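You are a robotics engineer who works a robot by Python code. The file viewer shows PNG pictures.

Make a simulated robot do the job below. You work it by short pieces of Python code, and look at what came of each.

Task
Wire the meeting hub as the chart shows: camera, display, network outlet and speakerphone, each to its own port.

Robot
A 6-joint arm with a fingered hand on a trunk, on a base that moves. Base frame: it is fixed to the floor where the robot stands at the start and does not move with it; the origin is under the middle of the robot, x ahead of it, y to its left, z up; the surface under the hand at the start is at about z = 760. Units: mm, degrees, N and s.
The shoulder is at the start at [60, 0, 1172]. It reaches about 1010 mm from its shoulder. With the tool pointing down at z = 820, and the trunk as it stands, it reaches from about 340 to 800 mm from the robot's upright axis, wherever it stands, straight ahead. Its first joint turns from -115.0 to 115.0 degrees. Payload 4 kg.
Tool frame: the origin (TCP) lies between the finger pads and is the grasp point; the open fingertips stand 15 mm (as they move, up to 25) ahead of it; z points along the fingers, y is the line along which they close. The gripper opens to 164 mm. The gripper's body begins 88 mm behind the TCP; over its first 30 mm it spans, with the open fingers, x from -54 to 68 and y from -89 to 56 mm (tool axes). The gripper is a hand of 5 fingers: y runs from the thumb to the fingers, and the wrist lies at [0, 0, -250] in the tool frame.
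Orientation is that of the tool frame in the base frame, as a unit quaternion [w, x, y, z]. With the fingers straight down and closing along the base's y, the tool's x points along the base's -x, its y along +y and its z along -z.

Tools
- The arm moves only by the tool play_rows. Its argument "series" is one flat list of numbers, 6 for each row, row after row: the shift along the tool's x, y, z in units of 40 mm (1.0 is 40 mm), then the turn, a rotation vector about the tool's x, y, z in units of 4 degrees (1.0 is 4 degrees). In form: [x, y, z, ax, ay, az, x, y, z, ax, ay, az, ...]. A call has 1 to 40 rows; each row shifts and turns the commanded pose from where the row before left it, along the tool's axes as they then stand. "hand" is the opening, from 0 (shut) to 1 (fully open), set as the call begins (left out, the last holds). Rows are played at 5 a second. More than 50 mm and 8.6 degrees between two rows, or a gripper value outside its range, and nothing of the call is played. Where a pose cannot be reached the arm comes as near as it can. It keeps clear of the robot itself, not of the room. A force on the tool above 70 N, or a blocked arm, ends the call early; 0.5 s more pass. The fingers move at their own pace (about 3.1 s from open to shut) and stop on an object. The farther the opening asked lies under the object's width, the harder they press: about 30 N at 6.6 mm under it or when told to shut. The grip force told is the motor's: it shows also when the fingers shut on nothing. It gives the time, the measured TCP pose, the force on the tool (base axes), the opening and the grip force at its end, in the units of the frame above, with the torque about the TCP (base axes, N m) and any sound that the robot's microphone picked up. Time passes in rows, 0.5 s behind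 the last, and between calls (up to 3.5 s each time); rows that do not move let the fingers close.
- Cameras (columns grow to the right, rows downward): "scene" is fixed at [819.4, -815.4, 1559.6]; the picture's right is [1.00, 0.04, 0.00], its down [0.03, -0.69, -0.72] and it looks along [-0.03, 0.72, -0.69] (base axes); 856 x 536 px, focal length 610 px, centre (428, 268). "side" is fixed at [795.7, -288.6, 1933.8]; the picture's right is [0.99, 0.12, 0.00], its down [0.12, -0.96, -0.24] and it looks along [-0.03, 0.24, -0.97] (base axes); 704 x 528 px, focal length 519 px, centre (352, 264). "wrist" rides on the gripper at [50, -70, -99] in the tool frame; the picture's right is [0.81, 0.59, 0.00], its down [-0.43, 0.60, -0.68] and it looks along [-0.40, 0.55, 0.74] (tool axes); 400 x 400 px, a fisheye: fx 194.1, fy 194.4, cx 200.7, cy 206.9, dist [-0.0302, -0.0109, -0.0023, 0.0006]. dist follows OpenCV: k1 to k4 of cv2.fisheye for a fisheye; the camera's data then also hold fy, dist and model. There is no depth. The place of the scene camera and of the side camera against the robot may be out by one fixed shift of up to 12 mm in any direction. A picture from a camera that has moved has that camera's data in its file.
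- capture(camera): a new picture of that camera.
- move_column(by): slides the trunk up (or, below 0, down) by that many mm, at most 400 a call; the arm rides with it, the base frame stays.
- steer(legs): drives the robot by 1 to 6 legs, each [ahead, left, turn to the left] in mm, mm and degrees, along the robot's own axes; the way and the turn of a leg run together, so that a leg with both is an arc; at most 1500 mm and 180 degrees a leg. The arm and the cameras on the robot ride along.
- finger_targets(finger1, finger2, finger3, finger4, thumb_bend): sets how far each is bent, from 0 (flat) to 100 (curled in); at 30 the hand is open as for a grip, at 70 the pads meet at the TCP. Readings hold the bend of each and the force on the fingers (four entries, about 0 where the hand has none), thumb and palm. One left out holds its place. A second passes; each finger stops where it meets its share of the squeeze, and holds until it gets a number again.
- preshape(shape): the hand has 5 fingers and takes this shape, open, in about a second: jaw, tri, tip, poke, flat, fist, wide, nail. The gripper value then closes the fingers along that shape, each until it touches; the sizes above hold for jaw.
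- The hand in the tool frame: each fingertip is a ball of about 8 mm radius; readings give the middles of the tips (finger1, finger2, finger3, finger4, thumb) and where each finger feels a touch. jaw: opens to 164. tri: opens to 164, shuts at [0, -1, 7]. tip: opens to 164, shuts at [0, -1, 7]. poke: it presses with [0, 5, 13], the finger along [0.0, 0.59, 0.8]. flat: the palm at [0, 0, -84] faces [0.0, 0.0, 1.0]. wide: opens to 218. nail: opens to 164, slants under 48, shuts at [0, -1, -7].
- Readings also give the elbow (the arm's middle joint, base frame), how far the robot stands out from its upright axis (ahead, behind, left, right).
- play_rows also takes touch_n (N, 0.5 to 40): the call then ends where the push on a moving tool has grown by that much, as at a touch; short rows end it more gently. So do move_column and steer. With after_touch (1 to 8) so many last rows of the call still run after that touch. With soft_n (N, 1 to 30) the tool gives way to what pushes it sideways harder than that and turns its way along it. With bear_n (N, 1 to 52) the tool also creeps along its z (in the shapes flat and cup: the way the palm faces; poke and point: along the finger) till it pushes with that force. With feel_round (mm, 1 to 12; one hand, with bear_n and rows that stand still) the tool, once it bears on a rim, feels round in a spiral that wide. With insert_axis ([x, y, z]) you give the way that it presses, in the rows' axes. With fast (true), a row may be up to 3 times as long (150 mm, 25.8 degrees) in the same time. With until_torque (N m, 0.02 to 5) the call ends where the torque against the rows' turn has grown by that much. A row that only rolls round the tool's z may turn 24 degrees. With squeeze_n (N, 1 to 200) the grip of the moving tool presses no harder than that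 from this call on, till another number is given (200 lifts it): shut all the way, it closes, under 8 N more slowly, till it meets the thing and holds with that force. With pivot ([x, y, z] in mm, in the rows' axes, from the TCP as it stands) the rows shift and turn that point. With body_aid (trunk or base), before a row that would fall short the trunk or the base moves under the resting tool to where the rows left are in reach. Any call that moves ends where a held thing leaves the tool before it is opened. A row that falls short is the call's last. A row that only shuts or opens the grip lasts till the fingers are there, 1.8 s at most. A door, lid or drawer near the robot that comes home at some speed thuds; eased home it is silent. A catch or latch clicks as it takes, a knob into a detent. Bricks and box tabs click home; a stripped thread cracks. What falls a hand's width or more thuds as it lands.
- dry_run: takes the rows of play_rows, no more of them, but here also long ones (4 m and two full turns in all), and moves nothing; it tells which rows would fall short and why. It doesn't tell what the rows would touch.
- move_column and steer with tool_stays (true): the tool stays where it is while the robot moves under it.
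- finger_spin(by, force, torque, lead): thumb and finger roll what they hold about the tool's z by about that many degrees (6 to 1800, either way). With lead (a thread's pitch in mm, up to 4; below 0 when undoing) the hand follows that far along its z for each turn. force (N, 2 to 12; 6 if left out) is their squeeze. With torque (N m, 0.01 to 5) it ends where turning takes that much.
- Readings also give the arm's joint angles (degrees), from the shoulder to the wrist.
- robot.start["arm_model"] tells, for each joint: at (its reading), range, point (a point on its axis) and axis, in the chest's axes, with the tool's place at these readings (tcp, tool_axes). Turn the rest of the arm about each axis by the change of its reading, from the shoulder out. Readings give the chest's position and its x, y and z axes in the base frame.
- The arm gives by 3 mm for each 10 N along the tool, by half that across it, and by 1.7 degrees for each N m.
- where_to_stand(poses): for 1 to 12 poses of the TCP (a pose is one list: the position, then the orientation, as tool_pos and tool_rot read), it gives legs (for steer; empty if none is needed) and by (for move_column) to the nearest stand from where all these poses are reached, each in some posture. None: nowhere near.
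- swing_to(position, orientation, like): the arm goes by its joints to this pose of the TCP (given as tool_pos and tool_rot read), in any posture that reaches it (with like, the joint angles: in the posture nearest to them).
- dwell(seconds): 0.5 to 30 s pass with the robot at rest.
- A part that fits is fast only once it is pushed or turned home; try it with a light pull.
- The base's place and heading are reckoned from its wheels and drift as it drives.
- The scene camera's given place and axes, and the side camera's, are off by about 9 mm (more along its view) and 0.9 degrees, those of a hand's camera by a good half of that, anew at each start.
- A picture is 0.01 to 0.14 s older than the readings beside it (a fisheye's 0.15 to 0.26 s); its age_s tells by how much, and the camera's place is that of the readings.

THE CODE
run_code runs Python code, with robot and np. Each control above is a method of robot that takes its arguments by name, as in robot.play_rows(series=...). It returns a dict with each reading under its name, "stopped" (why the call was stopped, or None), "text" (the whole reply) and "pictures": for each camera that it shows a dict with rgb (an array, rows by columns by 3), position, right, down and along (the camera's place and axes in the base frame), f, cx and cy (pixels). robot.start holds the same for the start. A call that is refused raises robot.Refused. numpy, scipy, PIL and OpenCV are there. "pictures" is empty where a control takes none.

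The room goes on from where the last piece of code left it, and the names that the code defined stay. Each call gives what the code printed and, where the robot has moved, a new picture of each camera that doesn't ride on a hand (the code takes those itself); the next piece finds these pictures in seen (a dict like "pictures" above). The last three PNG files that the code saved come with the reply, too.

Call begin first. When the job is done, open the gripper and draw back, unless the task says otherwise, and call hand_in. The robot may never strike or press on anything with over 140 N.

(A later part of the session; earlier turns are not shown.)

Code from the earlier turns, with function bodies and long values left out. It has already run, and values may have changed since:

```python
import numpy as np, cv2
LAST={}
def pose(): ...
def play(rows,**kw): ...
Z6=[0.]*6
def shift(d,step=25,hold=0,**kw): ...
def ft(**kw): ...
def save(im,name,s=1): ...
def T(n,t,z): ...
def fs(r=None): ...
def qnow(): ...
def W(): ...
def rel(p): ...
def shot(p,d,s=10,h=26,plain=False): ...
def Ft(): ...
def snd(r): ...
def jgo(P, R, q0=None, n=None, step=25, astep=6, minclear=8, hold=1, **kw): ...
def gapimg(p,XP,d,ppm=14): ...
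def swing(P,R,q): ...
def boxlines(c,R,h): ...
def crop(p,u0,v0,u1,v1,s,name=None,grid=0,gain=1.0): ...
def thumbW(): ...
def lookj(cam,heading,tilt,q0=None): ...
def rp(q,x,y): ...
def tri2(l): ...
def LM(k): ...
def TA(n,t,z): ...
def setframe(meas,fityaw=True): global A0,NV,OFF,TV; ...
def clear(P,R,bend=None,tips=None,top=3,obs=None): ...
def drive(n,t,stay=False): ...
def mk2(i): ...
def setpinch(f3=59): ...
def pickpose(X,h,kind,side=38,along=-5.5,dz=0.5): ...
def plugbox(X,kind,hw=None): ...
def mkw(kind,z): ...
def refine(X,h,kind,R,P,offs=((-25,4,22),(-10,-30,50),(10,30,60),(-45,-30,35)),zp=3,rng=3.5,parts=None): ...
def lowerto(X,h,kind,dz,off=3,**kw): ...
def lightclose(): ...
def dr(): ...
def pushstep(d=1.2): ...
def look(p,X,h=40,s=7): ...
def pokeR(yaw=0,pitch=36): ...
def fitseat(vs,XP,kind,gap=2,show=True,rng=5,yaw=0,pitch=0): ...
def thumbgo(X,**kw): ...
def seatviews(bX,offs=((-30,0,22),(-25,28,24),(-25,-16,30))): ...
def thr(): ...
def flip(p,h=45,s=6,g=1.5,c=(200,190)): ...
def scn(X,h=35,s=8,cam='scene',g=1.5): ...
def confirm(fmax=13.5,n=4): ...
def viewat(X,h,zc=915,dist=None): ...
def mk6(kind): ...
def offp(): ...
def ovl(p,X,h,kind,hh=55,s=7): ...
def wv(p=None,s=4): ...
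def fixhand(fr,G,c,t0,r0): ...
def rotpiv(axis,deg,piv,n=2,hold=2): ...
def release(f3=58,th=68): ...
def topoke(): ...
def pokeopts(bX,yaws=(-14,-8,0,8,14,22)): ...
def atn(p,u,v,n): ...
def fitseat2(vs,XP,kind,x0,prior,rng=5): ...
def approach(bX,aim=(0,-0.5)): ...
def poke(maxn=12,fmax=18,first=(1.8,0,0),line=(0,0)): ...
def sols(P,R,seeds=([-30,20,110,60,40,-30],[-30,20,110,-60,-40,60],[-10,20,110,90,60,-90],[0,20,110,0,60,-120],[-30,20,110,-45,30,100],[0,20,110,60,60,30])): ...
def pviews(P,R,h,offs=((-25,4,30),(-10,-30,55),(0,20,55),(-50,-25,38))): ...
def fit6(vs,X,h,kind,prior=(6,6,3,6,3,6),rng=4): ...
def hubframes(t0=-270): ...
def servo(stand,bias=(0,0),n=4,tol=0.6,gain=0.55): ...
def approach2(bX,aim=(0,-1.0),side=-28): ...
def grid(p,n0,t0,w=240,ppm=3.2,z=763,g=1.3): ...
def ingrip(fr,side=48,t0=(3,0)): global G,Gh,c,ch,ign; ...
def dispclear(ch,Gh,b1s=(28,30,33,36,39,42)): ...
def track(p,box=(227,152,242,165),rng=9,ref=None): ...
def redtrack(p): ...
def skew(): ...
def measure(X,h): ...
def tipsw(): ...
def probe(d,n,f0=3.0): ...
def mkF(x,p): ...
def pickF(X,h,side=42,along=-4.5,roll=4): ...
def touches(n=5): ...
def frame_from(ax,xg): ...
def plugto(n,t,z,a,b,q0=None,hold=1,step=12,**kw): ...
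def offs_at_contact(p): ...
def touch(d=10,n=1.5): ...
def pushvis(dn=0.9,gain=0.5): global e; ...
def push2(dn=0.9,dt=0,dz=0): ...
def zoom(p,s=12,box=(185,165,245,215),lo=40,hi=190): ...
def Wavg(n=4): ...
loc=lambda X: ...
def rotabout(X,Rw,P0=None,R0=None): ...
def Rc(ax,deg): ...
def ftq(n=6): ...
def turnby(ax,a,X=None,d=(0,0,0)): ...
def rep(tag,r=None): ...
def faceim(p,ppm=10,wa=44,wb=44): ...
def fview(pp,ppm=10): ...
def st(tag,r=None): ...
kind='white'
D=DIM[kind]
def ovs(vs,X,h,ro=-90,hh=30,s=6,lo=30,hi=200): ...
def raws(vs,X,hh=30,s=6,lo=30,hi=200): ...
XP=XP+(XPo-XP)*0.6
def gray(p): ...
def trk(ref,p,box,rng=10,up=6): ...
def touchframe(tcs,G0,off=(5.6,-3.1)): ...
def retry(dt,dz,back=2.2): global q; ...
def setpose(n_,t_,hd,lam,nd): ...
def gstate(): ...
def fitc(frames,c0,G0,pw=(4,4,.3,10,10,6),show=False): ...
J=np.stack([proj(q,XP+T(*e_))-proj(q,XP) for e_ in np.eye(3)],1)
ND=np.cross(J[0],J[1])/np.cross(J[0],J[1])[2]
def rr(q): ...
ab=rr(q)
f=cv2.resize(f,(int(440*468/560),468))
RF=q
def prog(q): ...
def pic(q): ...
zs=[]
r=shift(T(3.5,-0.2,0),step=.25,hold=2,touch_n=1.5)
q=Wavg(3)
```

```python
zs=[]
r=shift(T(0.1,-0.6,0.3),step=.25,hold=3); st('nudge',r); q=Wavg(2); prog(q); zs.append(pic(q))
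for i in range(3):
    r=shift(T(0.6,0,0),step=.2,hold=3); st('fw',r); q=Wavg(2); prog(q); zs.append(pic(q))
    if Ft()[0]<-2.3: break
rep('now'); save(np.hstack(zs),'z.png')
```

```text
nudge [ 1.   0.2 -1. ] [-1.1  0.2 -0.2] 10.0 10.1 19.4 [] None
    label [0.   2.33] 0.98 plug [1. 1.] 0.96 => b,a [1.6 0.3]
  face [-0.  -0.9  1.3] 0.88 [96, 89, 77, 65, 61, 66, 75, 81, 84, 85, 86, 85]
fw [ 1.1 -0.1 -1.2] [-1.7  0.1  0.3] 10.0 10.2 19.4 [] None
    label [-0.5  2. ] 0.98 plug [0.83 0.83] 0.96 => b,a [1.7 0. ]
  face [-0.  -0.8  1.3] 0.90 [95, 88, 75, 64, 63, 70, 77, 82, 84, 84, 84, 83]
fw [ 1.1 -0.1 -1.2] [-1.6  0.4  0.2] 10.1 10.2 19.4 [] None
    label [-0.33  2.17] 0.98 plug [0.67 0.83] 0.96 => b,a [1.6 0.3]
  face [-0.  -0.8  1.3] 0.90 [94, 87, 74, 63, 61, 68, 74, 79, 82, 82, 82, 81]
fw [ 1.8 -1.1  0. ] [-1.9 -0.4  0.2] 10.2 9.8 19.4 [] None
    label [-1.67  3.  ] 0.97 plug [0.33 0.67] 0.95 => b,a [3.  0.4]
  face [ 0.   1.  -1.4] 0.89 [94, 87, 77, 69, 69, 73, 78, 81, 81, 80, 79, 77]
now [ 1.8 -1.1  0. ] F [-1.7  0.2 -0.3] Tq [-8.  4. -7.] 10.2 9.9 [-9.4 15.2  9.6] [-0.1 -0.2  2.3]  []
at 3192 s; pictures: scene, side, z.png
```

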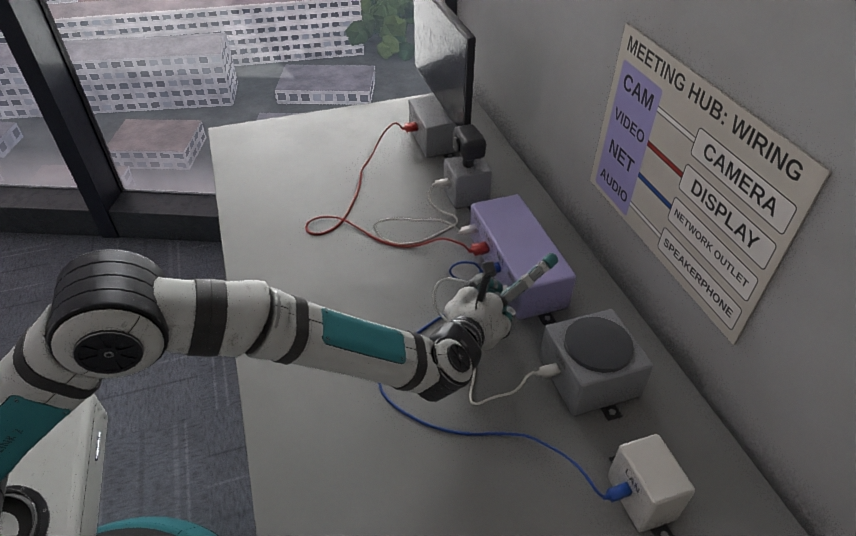

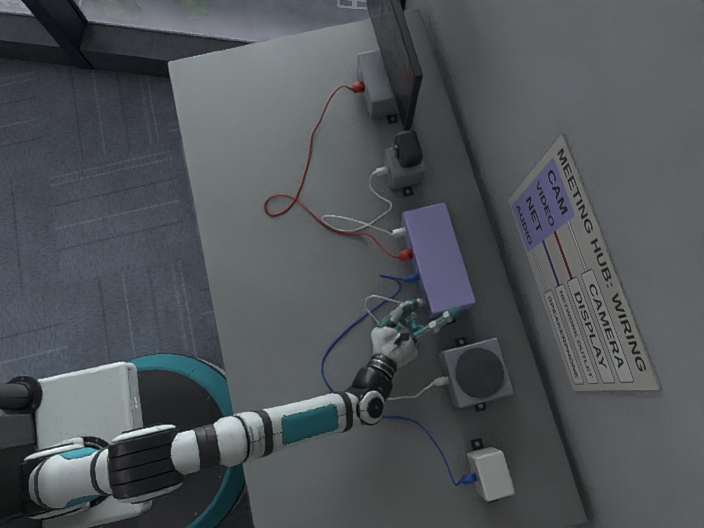

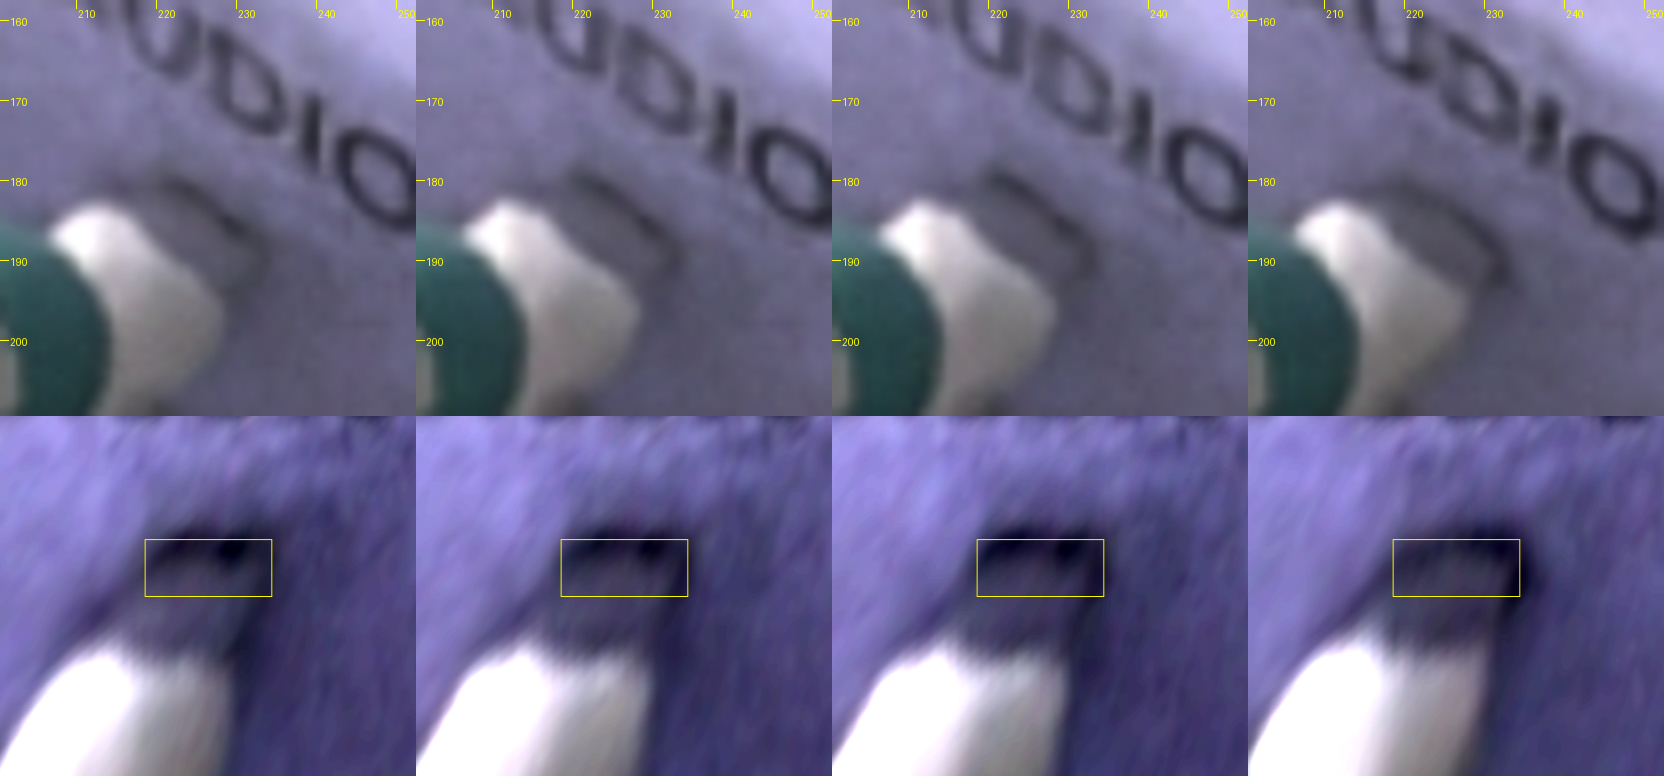

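```python
zs=[]; snapped=False
for i in range(6):
    F=Ft(); r=shift(T(0.8,np.clip(F[1]*.3,-.35,.35),np.clip((F[2]+.1)*.3,-.35,.35)),step=.4,hold=3); st('fw',r); snapped=bool(snd(r)); q=Wavg(2); prog(q); zs.append(pic(q))
    if Ft()[0]<-7.5 or snapped: break
rep('now'); save(np.hstack(zs[-4:]),'z.png')
```

```text
fw [ 2.9  0.5 -0.7] [-3.6  0.6  0.3] 10.1 10.2 20.9 [] None
    label [-2.17  3.83] 0.97 plug [0.33 0.67] 0.94 => b,a [3.9 0.7]
  face [0.  0.1 0.6] 0.87 [97, 91, 84, 80, 82, 86, 88, 88, 87, 85, 82, 81]
fw [ 3.   2.2 -1.1] [-5.2  0.2  0.2] 10.2 10.5 20.9 [] None
    label [-1.83  5.  ] 0.97 plug [0.67 1.  ] 0.94 => b,a [4.6 1.2]
  face [ 0.  -1.2  2.4] 0.86 [98, 93, 85, 78, 76, 77, 78, 76, 73, 70, 67, 66]
fw [4.  1.6 0.4] [-5.2  0.4 -0.6] 10.1 9.8 18.7 [] None
    label [-2.83  5.5 ] 0.96 plug [0.33 1.  ] 0.93 => b,a [5.3 1.2]
  face [ 0.   0.9 -0.5] 0.85 [99, 95, 87, 77, 70, 67, 67, 66, 64, 62, 59, 61]
fw [4.1 0.8 0.4] [-6.8  0.2  0.6] 10.2 10.8 18.7 [] None
    label [-2.83  5.5 ] 0.97 plug [0.33 0.83] 0.94 => b,a [5.5 1.3]
  face [-0.   1.2 -1.4] 0.87 [99, 96, 88, 78, 70, 68, 69, 68, 66, 63, 60, 60]
fw [4.2 0.8 0.5] [-6.9 -0.1  0.2] 10.1 10.5 18.7 [] None
    label [-3.    5.83] 0.97 plug [0.33 1.  ] 0.93 => b,a [5.7 1.3]
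  face [-0.   1.1 -1.4] 0.86 [99, 95, 87, 76, 69, 67, 67, 67, 65, 64, 63, 66]
fw [4.2 0.8 0.5] [-6.8 -0.2  0.4] 10.2 10.4 18.7 [] None
    label [-3.    5.83] 0.97 plug [0.33 1.  ] 0.92 => b,a [5.7 1.3]
  face [-0.   1.2 -1.4] 0.86 [98, 95, 87, 77, 70, 66, 65, 65, 63, 61, 60, 63]
now [4.2 0.8 0.4] F [-6.7 -0.4  0.2] Tq [ -3. -18.  24.] 10.2 10.3 [-10.7  13.7   8.9] [-0.1 -0.2  2.3]  []
at 3202 s; pictures: scene, side, z.png
```

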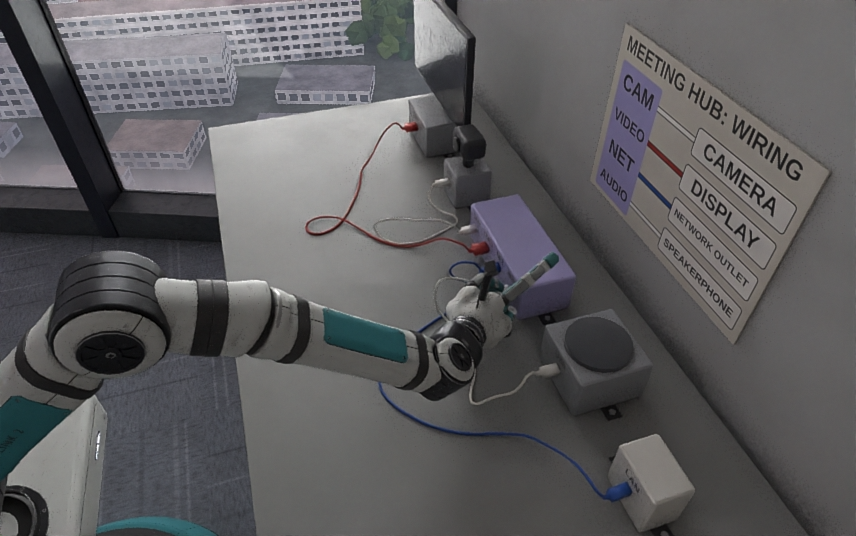

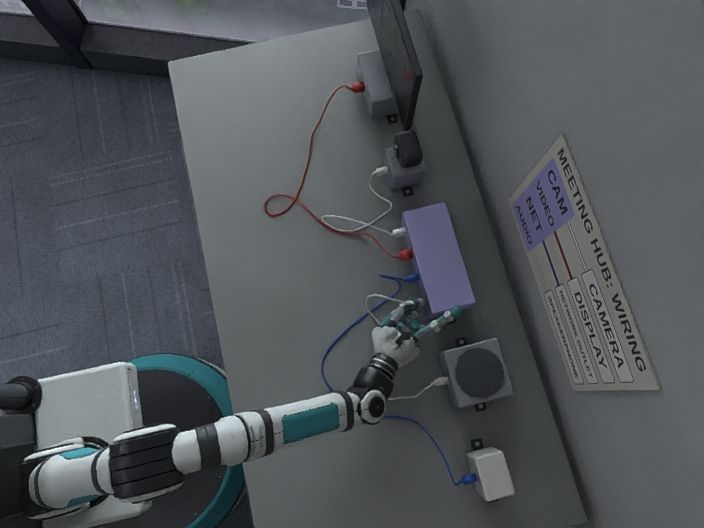

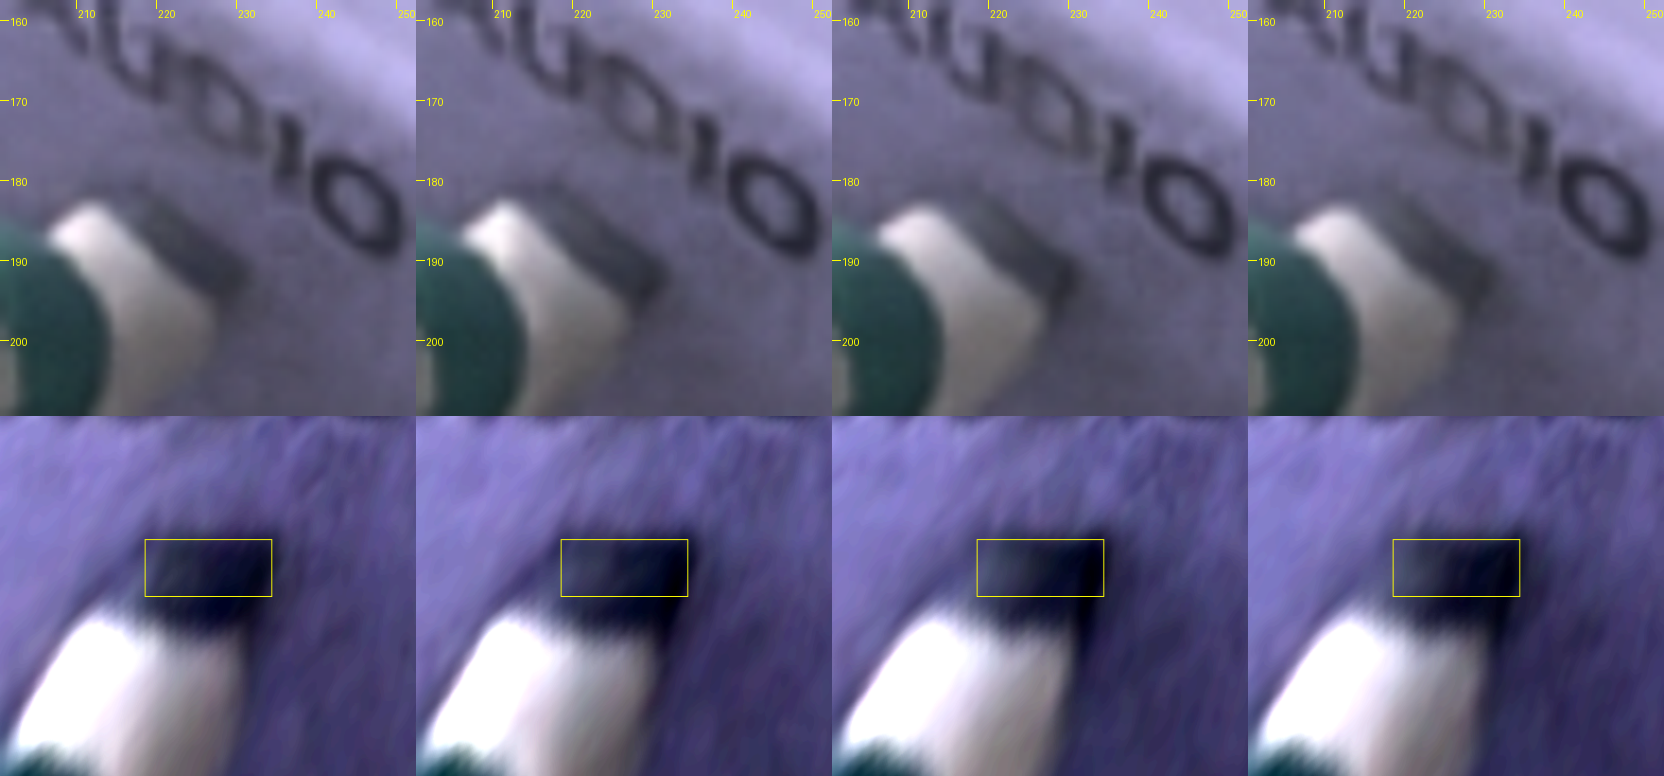

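```python
zs=[]
for i in range(6):
    F=Ft(); r=shift(T(0.9,-0.25+np.clip(F[1]*.25,-.3,.3),-0.12+np.clip((F[2]+.1)*.25,-.3,.3)),step=.45,hold=3); st('fw',r); snapped=bool(snd(r)); q=Wavg(2); nt=prog(q); zs.append(pic(q))
    if Ft()[0]<-11.5 or snapped or LAST['finger forces'][2]<7: break
rep('now'); save(np.hstack(zs[-4:]),'z.png')
```

```text
fw [6.6 1.  0.2] [-8.2 -0.4  0.1] 10.4 10.7 19.4 [] None
    label [-4.33  7.5 ] 0.96 plug [0.67 1.5 ] 0.77 => b,a [7.6 1.1]
  face [ 0.  -1.1  1. ] 0.86 [93, 87, 81, 81, 84, 87, 86, 84, 84, 88, 96, 107]
fw [ 6.4  0.6 -0.4] [-8.4 -0.4  0.8] 10.3 10.8 19.4 [] None
    label [-5.17  7.83] 0.96 plug [-0.5   1.17] 0.72 => b,a [7.9 1.8]
  face [-0.  -1.1  0.9] 0.84 [95, 89, 83, 77, 74, 74, 74, 74, 74, 77, 85, 97]
fw [6.  0.8 0.3] [-9.1 -0.4  0.2] 10.5 10.5 21.7 [] None
    label [-6.67  9.  ] 0.95 plug [-0.67  0.5 ] 0.66 => b,a [10.1  2.2]
  face [ 0.  -1.4  2.3] 0.80 [95, 91, 89, 91, 93, 96, 96, 96, 99, 104, 112, 120]
fw [6.3 0.7 0.3] [-8.9 -0.1  0.6] 10.5 10.8 21.7 [] None
    label [-7.17  9.  ] 0.94 plug [-2.   -0.33] 0.52 => b,a [10.3  3.2]
  face [-0.  -1.5  2.3] 0.78 [92, 85, 79, 77, 79, 81, 82, 82, 86, 92, 102, 112]
fw [ 9.1 -1.2  1.7] [-8.1  0.3 -0.3] 10.7 9.8 21.5 [] None
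    label [-9.5  10.17] 0.94 plug [ 3.17 -6.  ] 0.51 => b,a [19.9  3.5]
  face [ 0.  -0.6 -0.1] 0.80 [99, 94, 87, 81, 76, 75, 74, 75, 78, 82, 89, 96]
fw [ 9.7 -0.8  1.4] [-9.7 -0.4  0.5] 10.6 10.7 21.6 [] None
    label [-9.5  10.67] 0.95 plug [ 2. -6.] 0.58 => b,a [19.7  4.5]
  face [ 0.  -0.6 -0. ] 0.83 [98, 90, 79, 71, 70, 72, 75, 78, 83, 88, 94, 98]
now [ 9.7 -0.3  1.1] F [-9.3 -0.   0.7] Tq [-25. -21.   6.] 10.6 10.7 [-14.   11.9  10.2] [ 0.3 -1.9  1.7]  []
at 3213 s; pictures: scene, side, z.png
```

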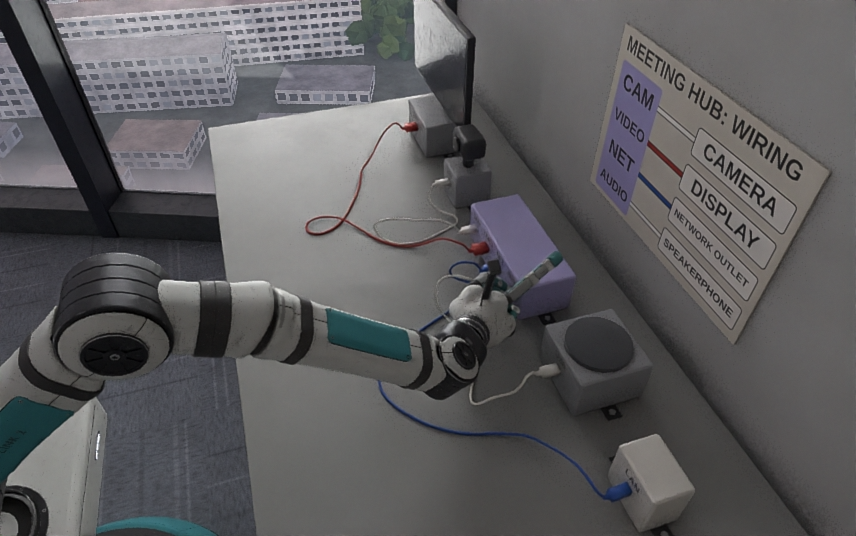

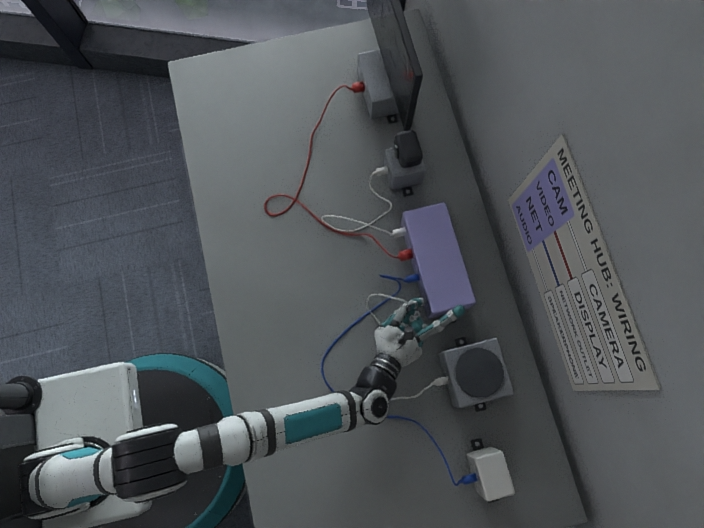

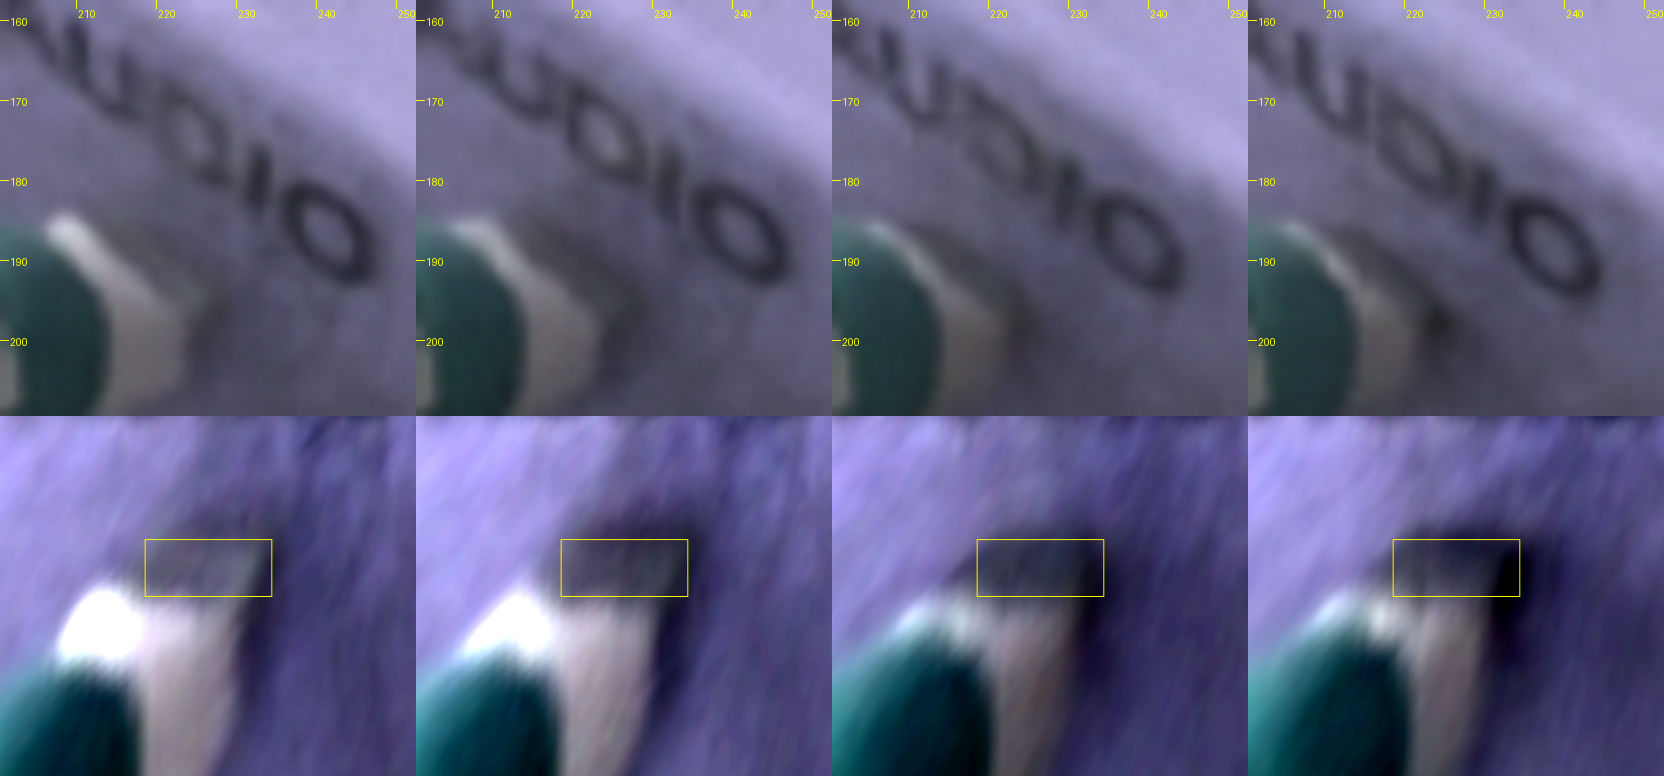

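```python
for i in range(7):
    if Ft()[0]>-2.5: break
    r=shift(T(-0.8,0,0),step=.4,hold=3); st('ease',r)
for b3 in (63,61,59):
    b=list(LAST['bend']); b[2]=b3; print(b3,clear(*pose(),b,None,top=2))
r=play([Z6]*3,squeeze_n=8); fs()
r=ft(finger3=61,thumb_bend=67); fs(); r=play([Z6]*3); fs(); print(Ft().round(1),clear(*pose(),top=2))
P,R=pose(); ti=np.array(LAST['fingertips']); print(loc(P+R@ti[2]),loc(P+R@ti[4]))
q=Wavg(2); save(zoom(q,9,(165,150,265,240),20,200),'z.png')
```

```text
ease [ 9.7 -0.3  1.1] [-9.5 -0.1  1. ] 10.6 10.7 21.6 [] None
ease [ 9.6 -0.4  1.2] [-7.4 -0.2  0.1] 10.5 10.4 21.6 [] None
ease [ 9.5 -0.7  1.2] [-5.6  0.2  0.3] 10.4 10.2 21.6 [] None
ease [ 8.2 -0.8  1.3] [-1.6 -0.2 -0. ] 10.7 11.0 21.0 [] None
63 [('table', 'f3prox', 3.7), ('table', 'f3mid', 3.7)]
61 [('table', 'f3prox', 2.2), ('table', 'f3mid', 2.2)]
59 [('table', 'f3prox', 0.6), ('table', 'f3mid', 0.6)]
bend [0.0, 90.0, 65.0, 100.0, 71.0] f3 [-12.6  11.7   7.3] th [ 0.2 -1.7  1.9] dist 19.3 skew 16 ff [0.1, 0.0, 7.6, 0.1, 7.3, 0.0] F [-0.62, -0.52, -0.14]
bend [0.0, 90.0, 61.0, 100.0, 67.0] f3 [-15.3  20.6   9.2] th [-0.3 -9.7  2.4] dist 34.5 skew 11 ff [0.1, 0.0, 0.1, 0.0, 0.0, 0.0] F [-0.13, 0.12, -0.02]
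bend [0.0, 90.0, 60.0, 100.0, 67.0] f3 [-15.8  21.4   6.6] th [-0.3 -9.7  2.4] dist 35.0 skew 7 ff [0.0, 0.1, 0.0, 0.1, 0.1, 0.0] F [0.29, -0.1, -0.11]
[ 0.2 -0.2 -0.1] [('table', 'f3prox', 1.2), ('table', 'f3mid', 1.2)]
[-24.5  -4.2 -16.2] [-22.8   2.3  18.1]
at 3221 s; pictures: scene, side, z.png
```

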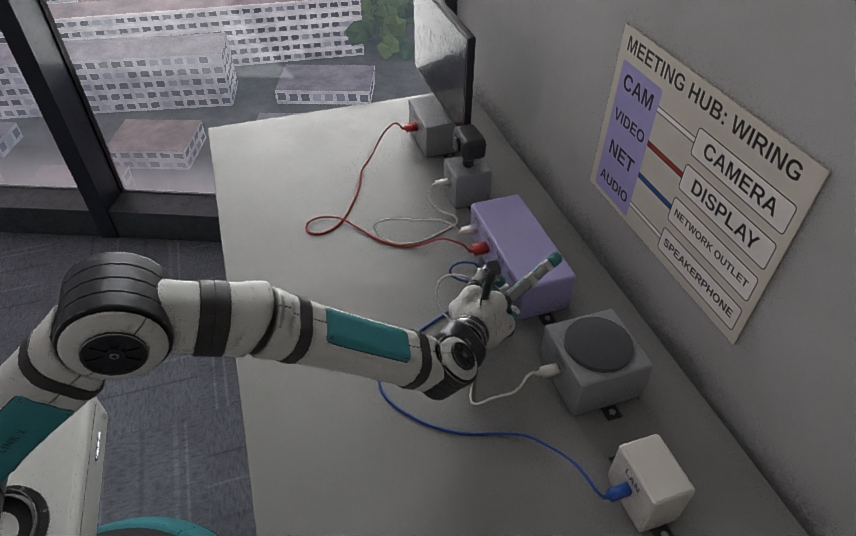

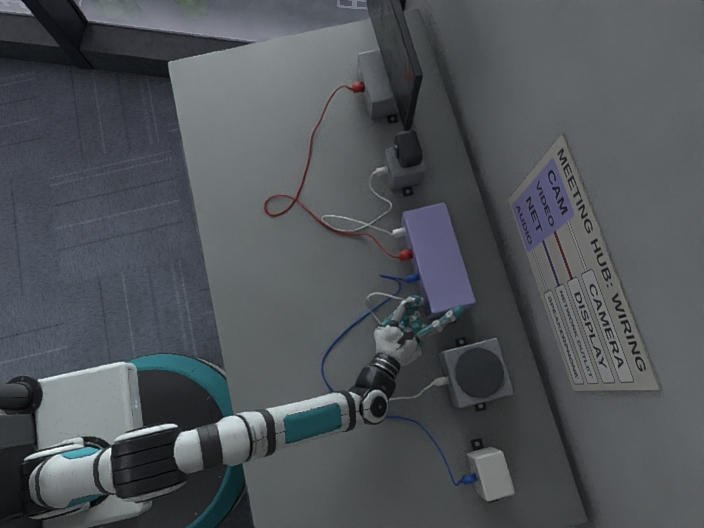

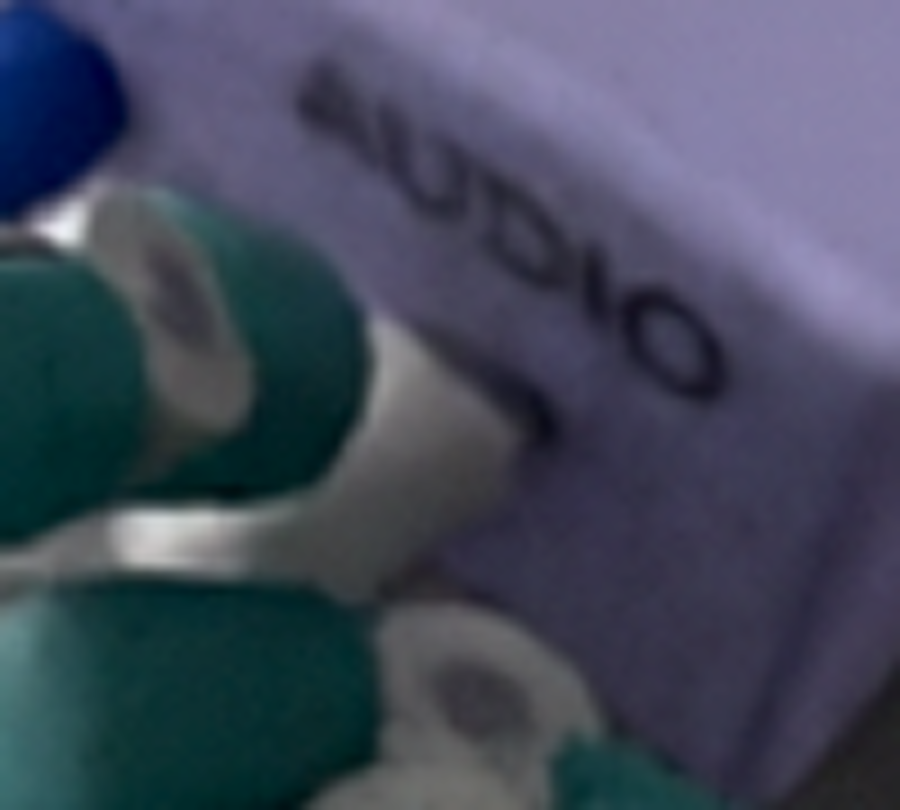

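```python
P,R=pose(); print(clear(P+T(-12,-28,2.5),R,top=4))
r=shift(T(-1,-3,1.5),step=1.5,touch_n=2.5); r=shift(T(-11,-25,1),step=3,touch_n=2.5); print(r['stopped'],Ft().round(1),LAST['finger forces'])
q1=W()
r=shift(T(-14,-8,14),step=3,touch_n=2.5); print(r['stopped'],Ft().round(1))
r=shift(T(-14,0,35),step=4,touch_n=2.5,hold=2); print(r['stopped'],Ft().round(1))
q2=W(); save(np.hstack([cv2.resize(q1['rgb'],(800,800)),cv2.resize(q2['rgb'],(800,800))]),'w.png')
```

```text
[('table', 'f3prox', 3.7), ('table', 'f3mid', 3.7), ('table', 'f3tip', 11.3), ('hub', 'f5tip', 27.4)]
None [0.3 0.6 0. ] [0.0, 0.0, 0.0, 0.0, 0.0, 0.1]
None [-0.5 -0.4  0.1]
None [-0.   0.3  0.2]
at 3229 s; pictures: scene, side, w.png
```

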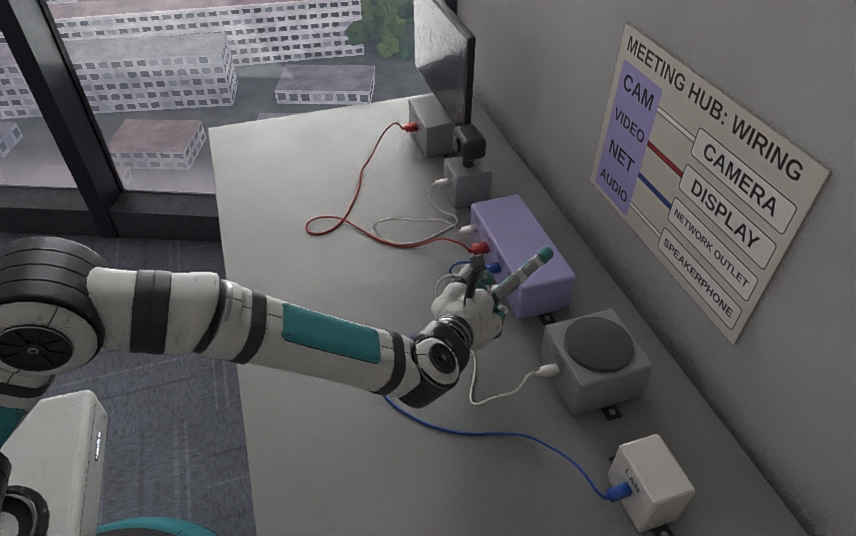

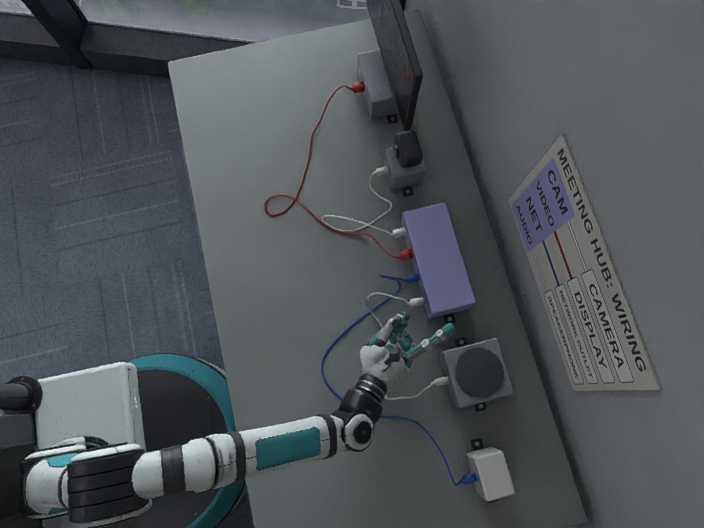

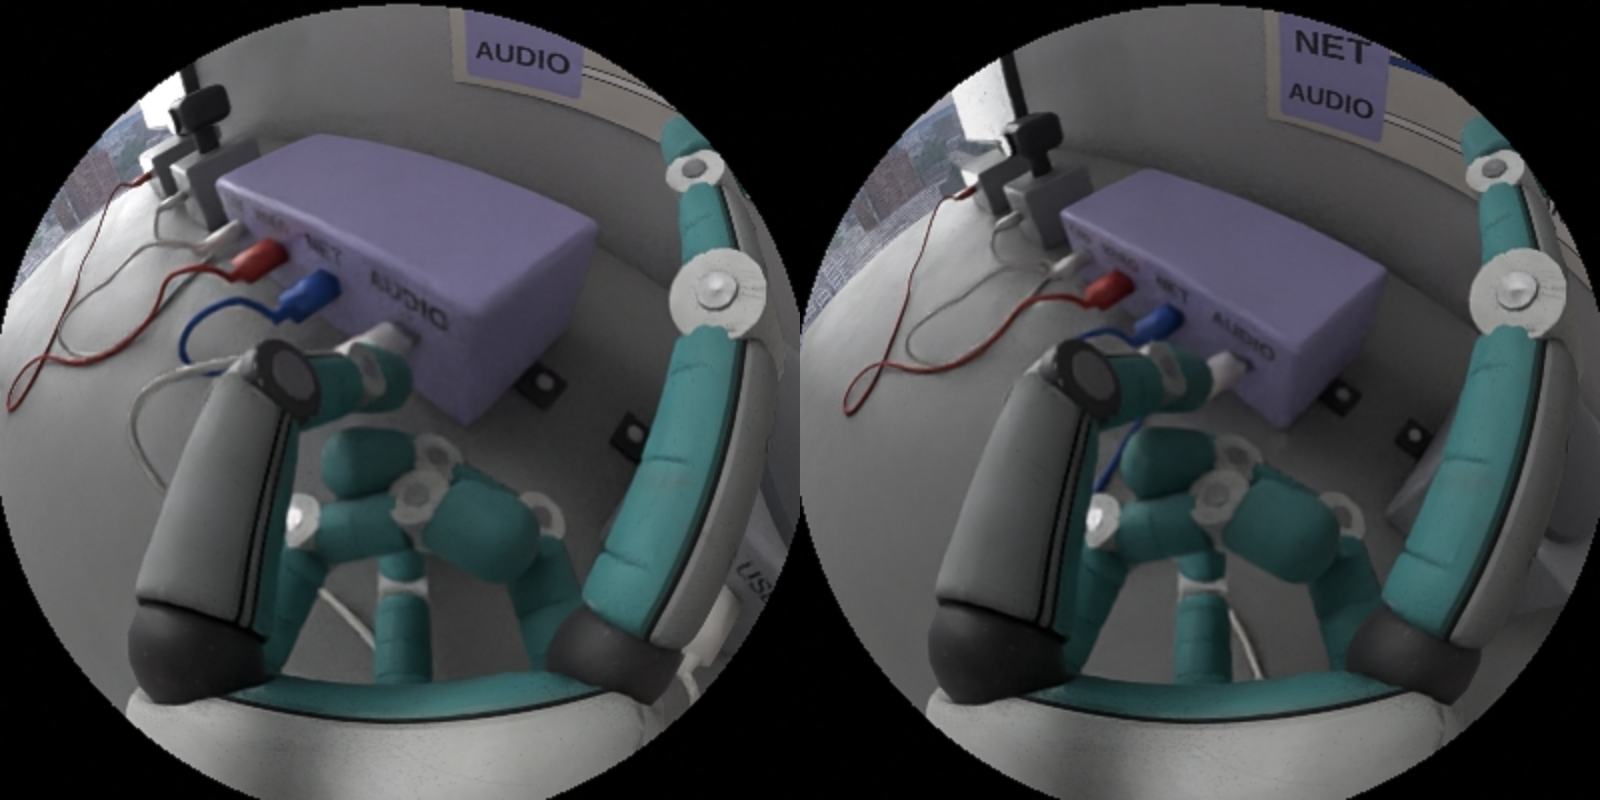

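```python
r=shift(T(-60,0,110),step=15,hold=1); print(r['stopped'],clear(*pose(),[30,30,30,30,30],None,top=2))
topoke()
bX=XP+T(-41,0,0); pokeopts(bX,yaws=(-8,0,6,12,20)); print(qnow().round())
```

```text
None [('spk', 'f2tip', 107.0), ('table', 'f3tip', 122.2)]
[75.0, 75.0, 75.0, 76.0, 85.0] [-0.1, -0.1, 5.8]
-8 [[-24.0, 22.0, 97.0, 113.0, -27.0, -97.0], [-24.0, 28.0, 96.0, 104.0, -24.0, -87.0], [-22.0, 33.0, 90.0, 104.0, -24.0, -87.0]] [('NETplug', 'f1mid', 23.1), ('NETplug', 'f1tip', 23.1), ('table', 'f5prox', 28.6)]
0 [[-21.0, 20.0, 100.0, 116.0, -18.0, -105.0], [-21.0, 26.0, 99.0, 101.0, -16.0, -90.0], [-20.0, 32.0, 93.0, 101.0, -15.0, -90.0]] [('NETplug', 'f1mid', 27.6), ('NETplug', 'f1tip', 27.6), ('table', 'f5prox', 28.6)]
6 [[-19.0, 19.0, 101.0, 125.0, -11.0, -118.0], [-19.0, 25.0, 100.0, 99.0, -9.0, -93.0], [-18.0, 31.0, 94.0, 99.0, -8.0, -94.0]] [('table', 'f5prox', 28.6), ('table', 'f5mid', 28.6), ('table', 'cam', 29.6)]
12 [[-17.0, 18.0, 102.0, 157.0, -6.0, -155.0], [-16.0, 25.0, 100.0, 112.0, -2.0, -111.0], [-15.0, 31.0, 95.0, 119.0, -2.0, -118.0]] [('table', 'f5prox', 28.6), ('table', 'f5mid', 28.6), ('table', 'cam', 29.6)]
20 [[-14.0, 19.0, 102.0, 47.0, 9.0, -52.0], [-13.0, 25.0, 100.0, 80.0, 7.0, -85.0], [-13.0, 31.0, 94.0, 80.0, 8.0, -86.0]] [('table', 'f5prox', 28.6), ('table', 'f5mid', 28.6), ('table', 'cam', 29.6)]
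[  3.  16. 102.  92.  49.  36.]
at 3247 s; pictures: scene, side
```

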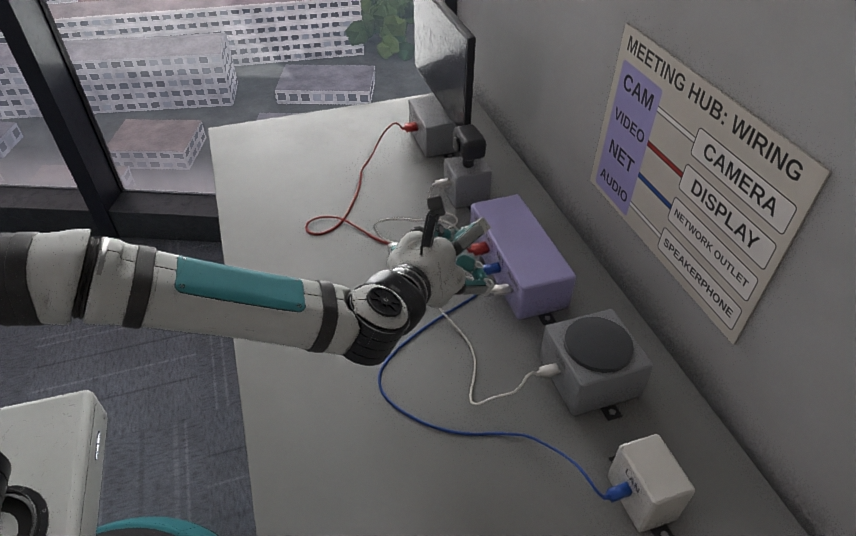

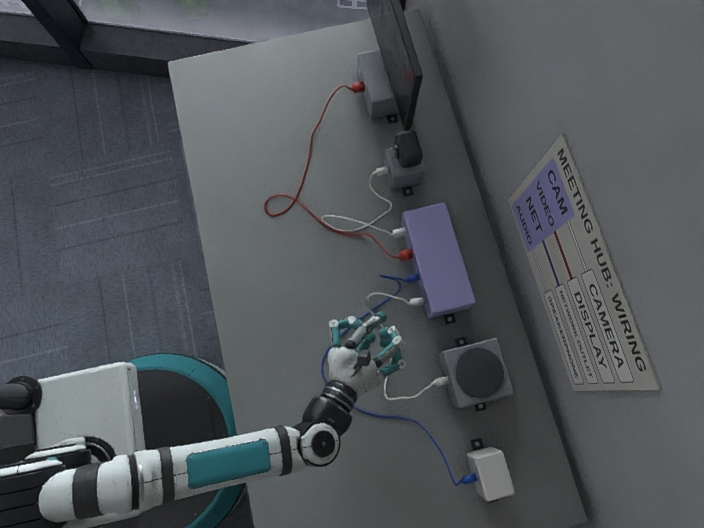

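```python
RP=pokeR(0,36); TT=np.array(LAST['fingertips'][4])*0.5+np.array([0.2,0,6.6])*0.5; print(TT)
r=jgo(bX+T(-70,-15,120)-RP@TT,RP,np.array([-21,14,100,-64,18,75.]),minclear=25); print(qnow().round(),r['stopped'])
vs2=seatviews(bX,((-30,20,65),(-25,-20,45),(-25,-55,55),(-25,-80,38),(-28,-35,30)))
bX=fitseat2(vs2,XP,kind,[3,0,0,-2,0],[3,3,3,6,5]); print(loc(bX),qnow().round())
save(cv2.resize(vs2[1]['rgb'],(800,800)),'w.png')
```

```text
[ 0.05 -0.05  6.2 ]
[-20.  13. 101. -50.  20.  59.] None
n 94 med abs 0.42 rms 0.6
gap,t,z,yaw,pitch [ 1.68  1.17  0.85 -3.76  4.67]
[-38.5   3.7   4. ] [-17.  24. 100. -75.  13.  84.]
at 3261 s; pictures: scene, side, fit.png, w.png
```

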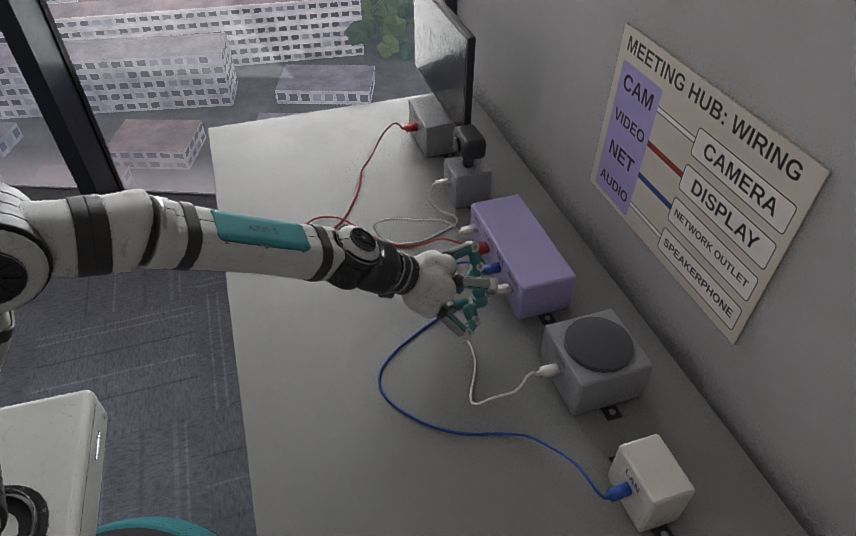

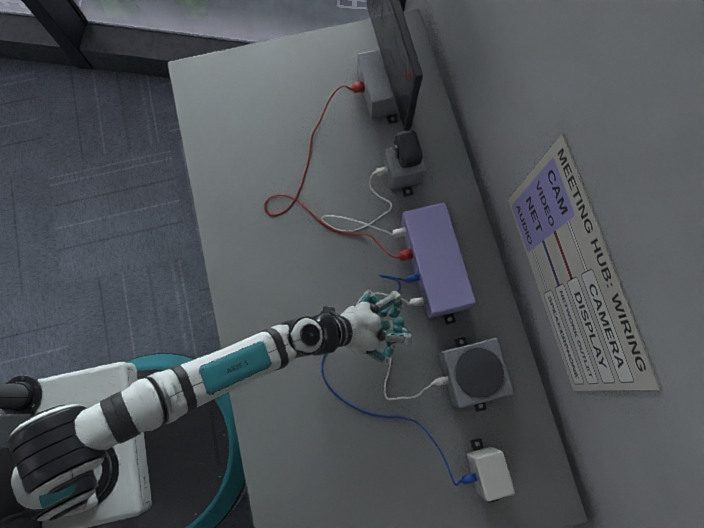

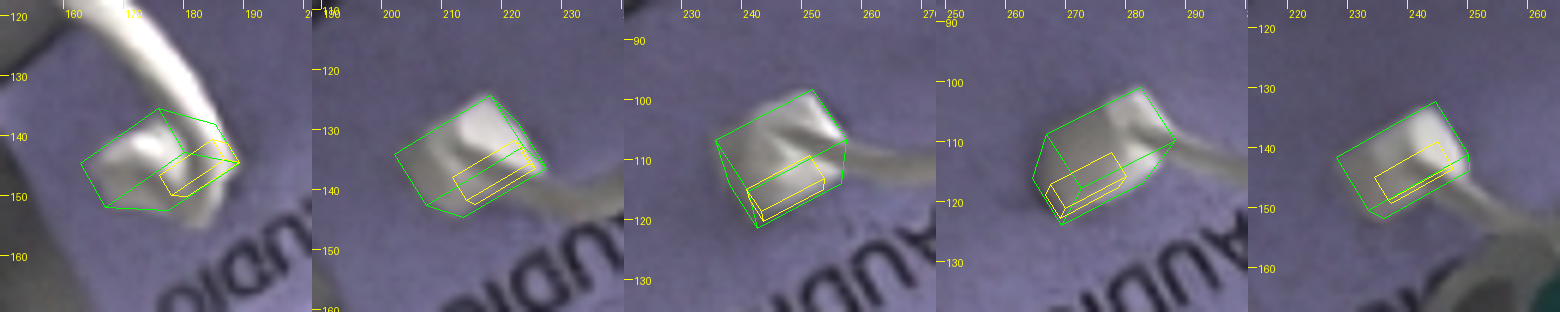

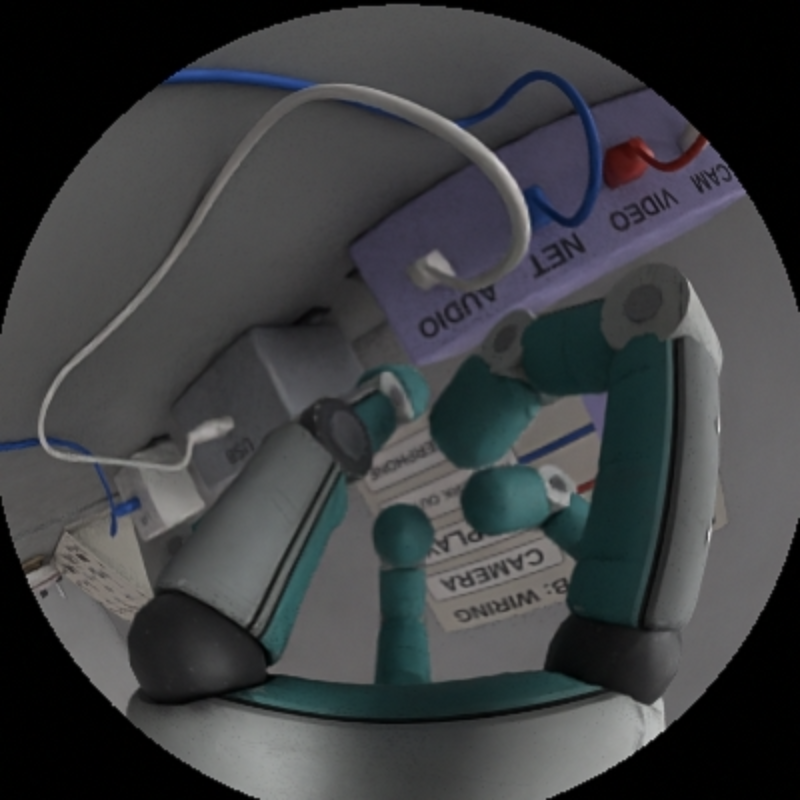

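```python
r=approach2(bX,aim=(-1.0,-1.5))
q=W(); save(zoom(q,7,(150,140,270,250),20,220),'z2.png')
```

```text
[-56.    2.3   3.5] [-0.1 -1.3 -0.2]
stopped in row 12: the force on the tool changed by as much as was asked; the commanded pose now lies on the row's line, as far along as the tool got
[-46.4   3.1   4. ] [-1.7 -0.1 -0. ] [0.0, 0.0, 0.0, 0.1, 1.3, 0.1]
at 3270 s; pictures: scene, side, z2.png
```

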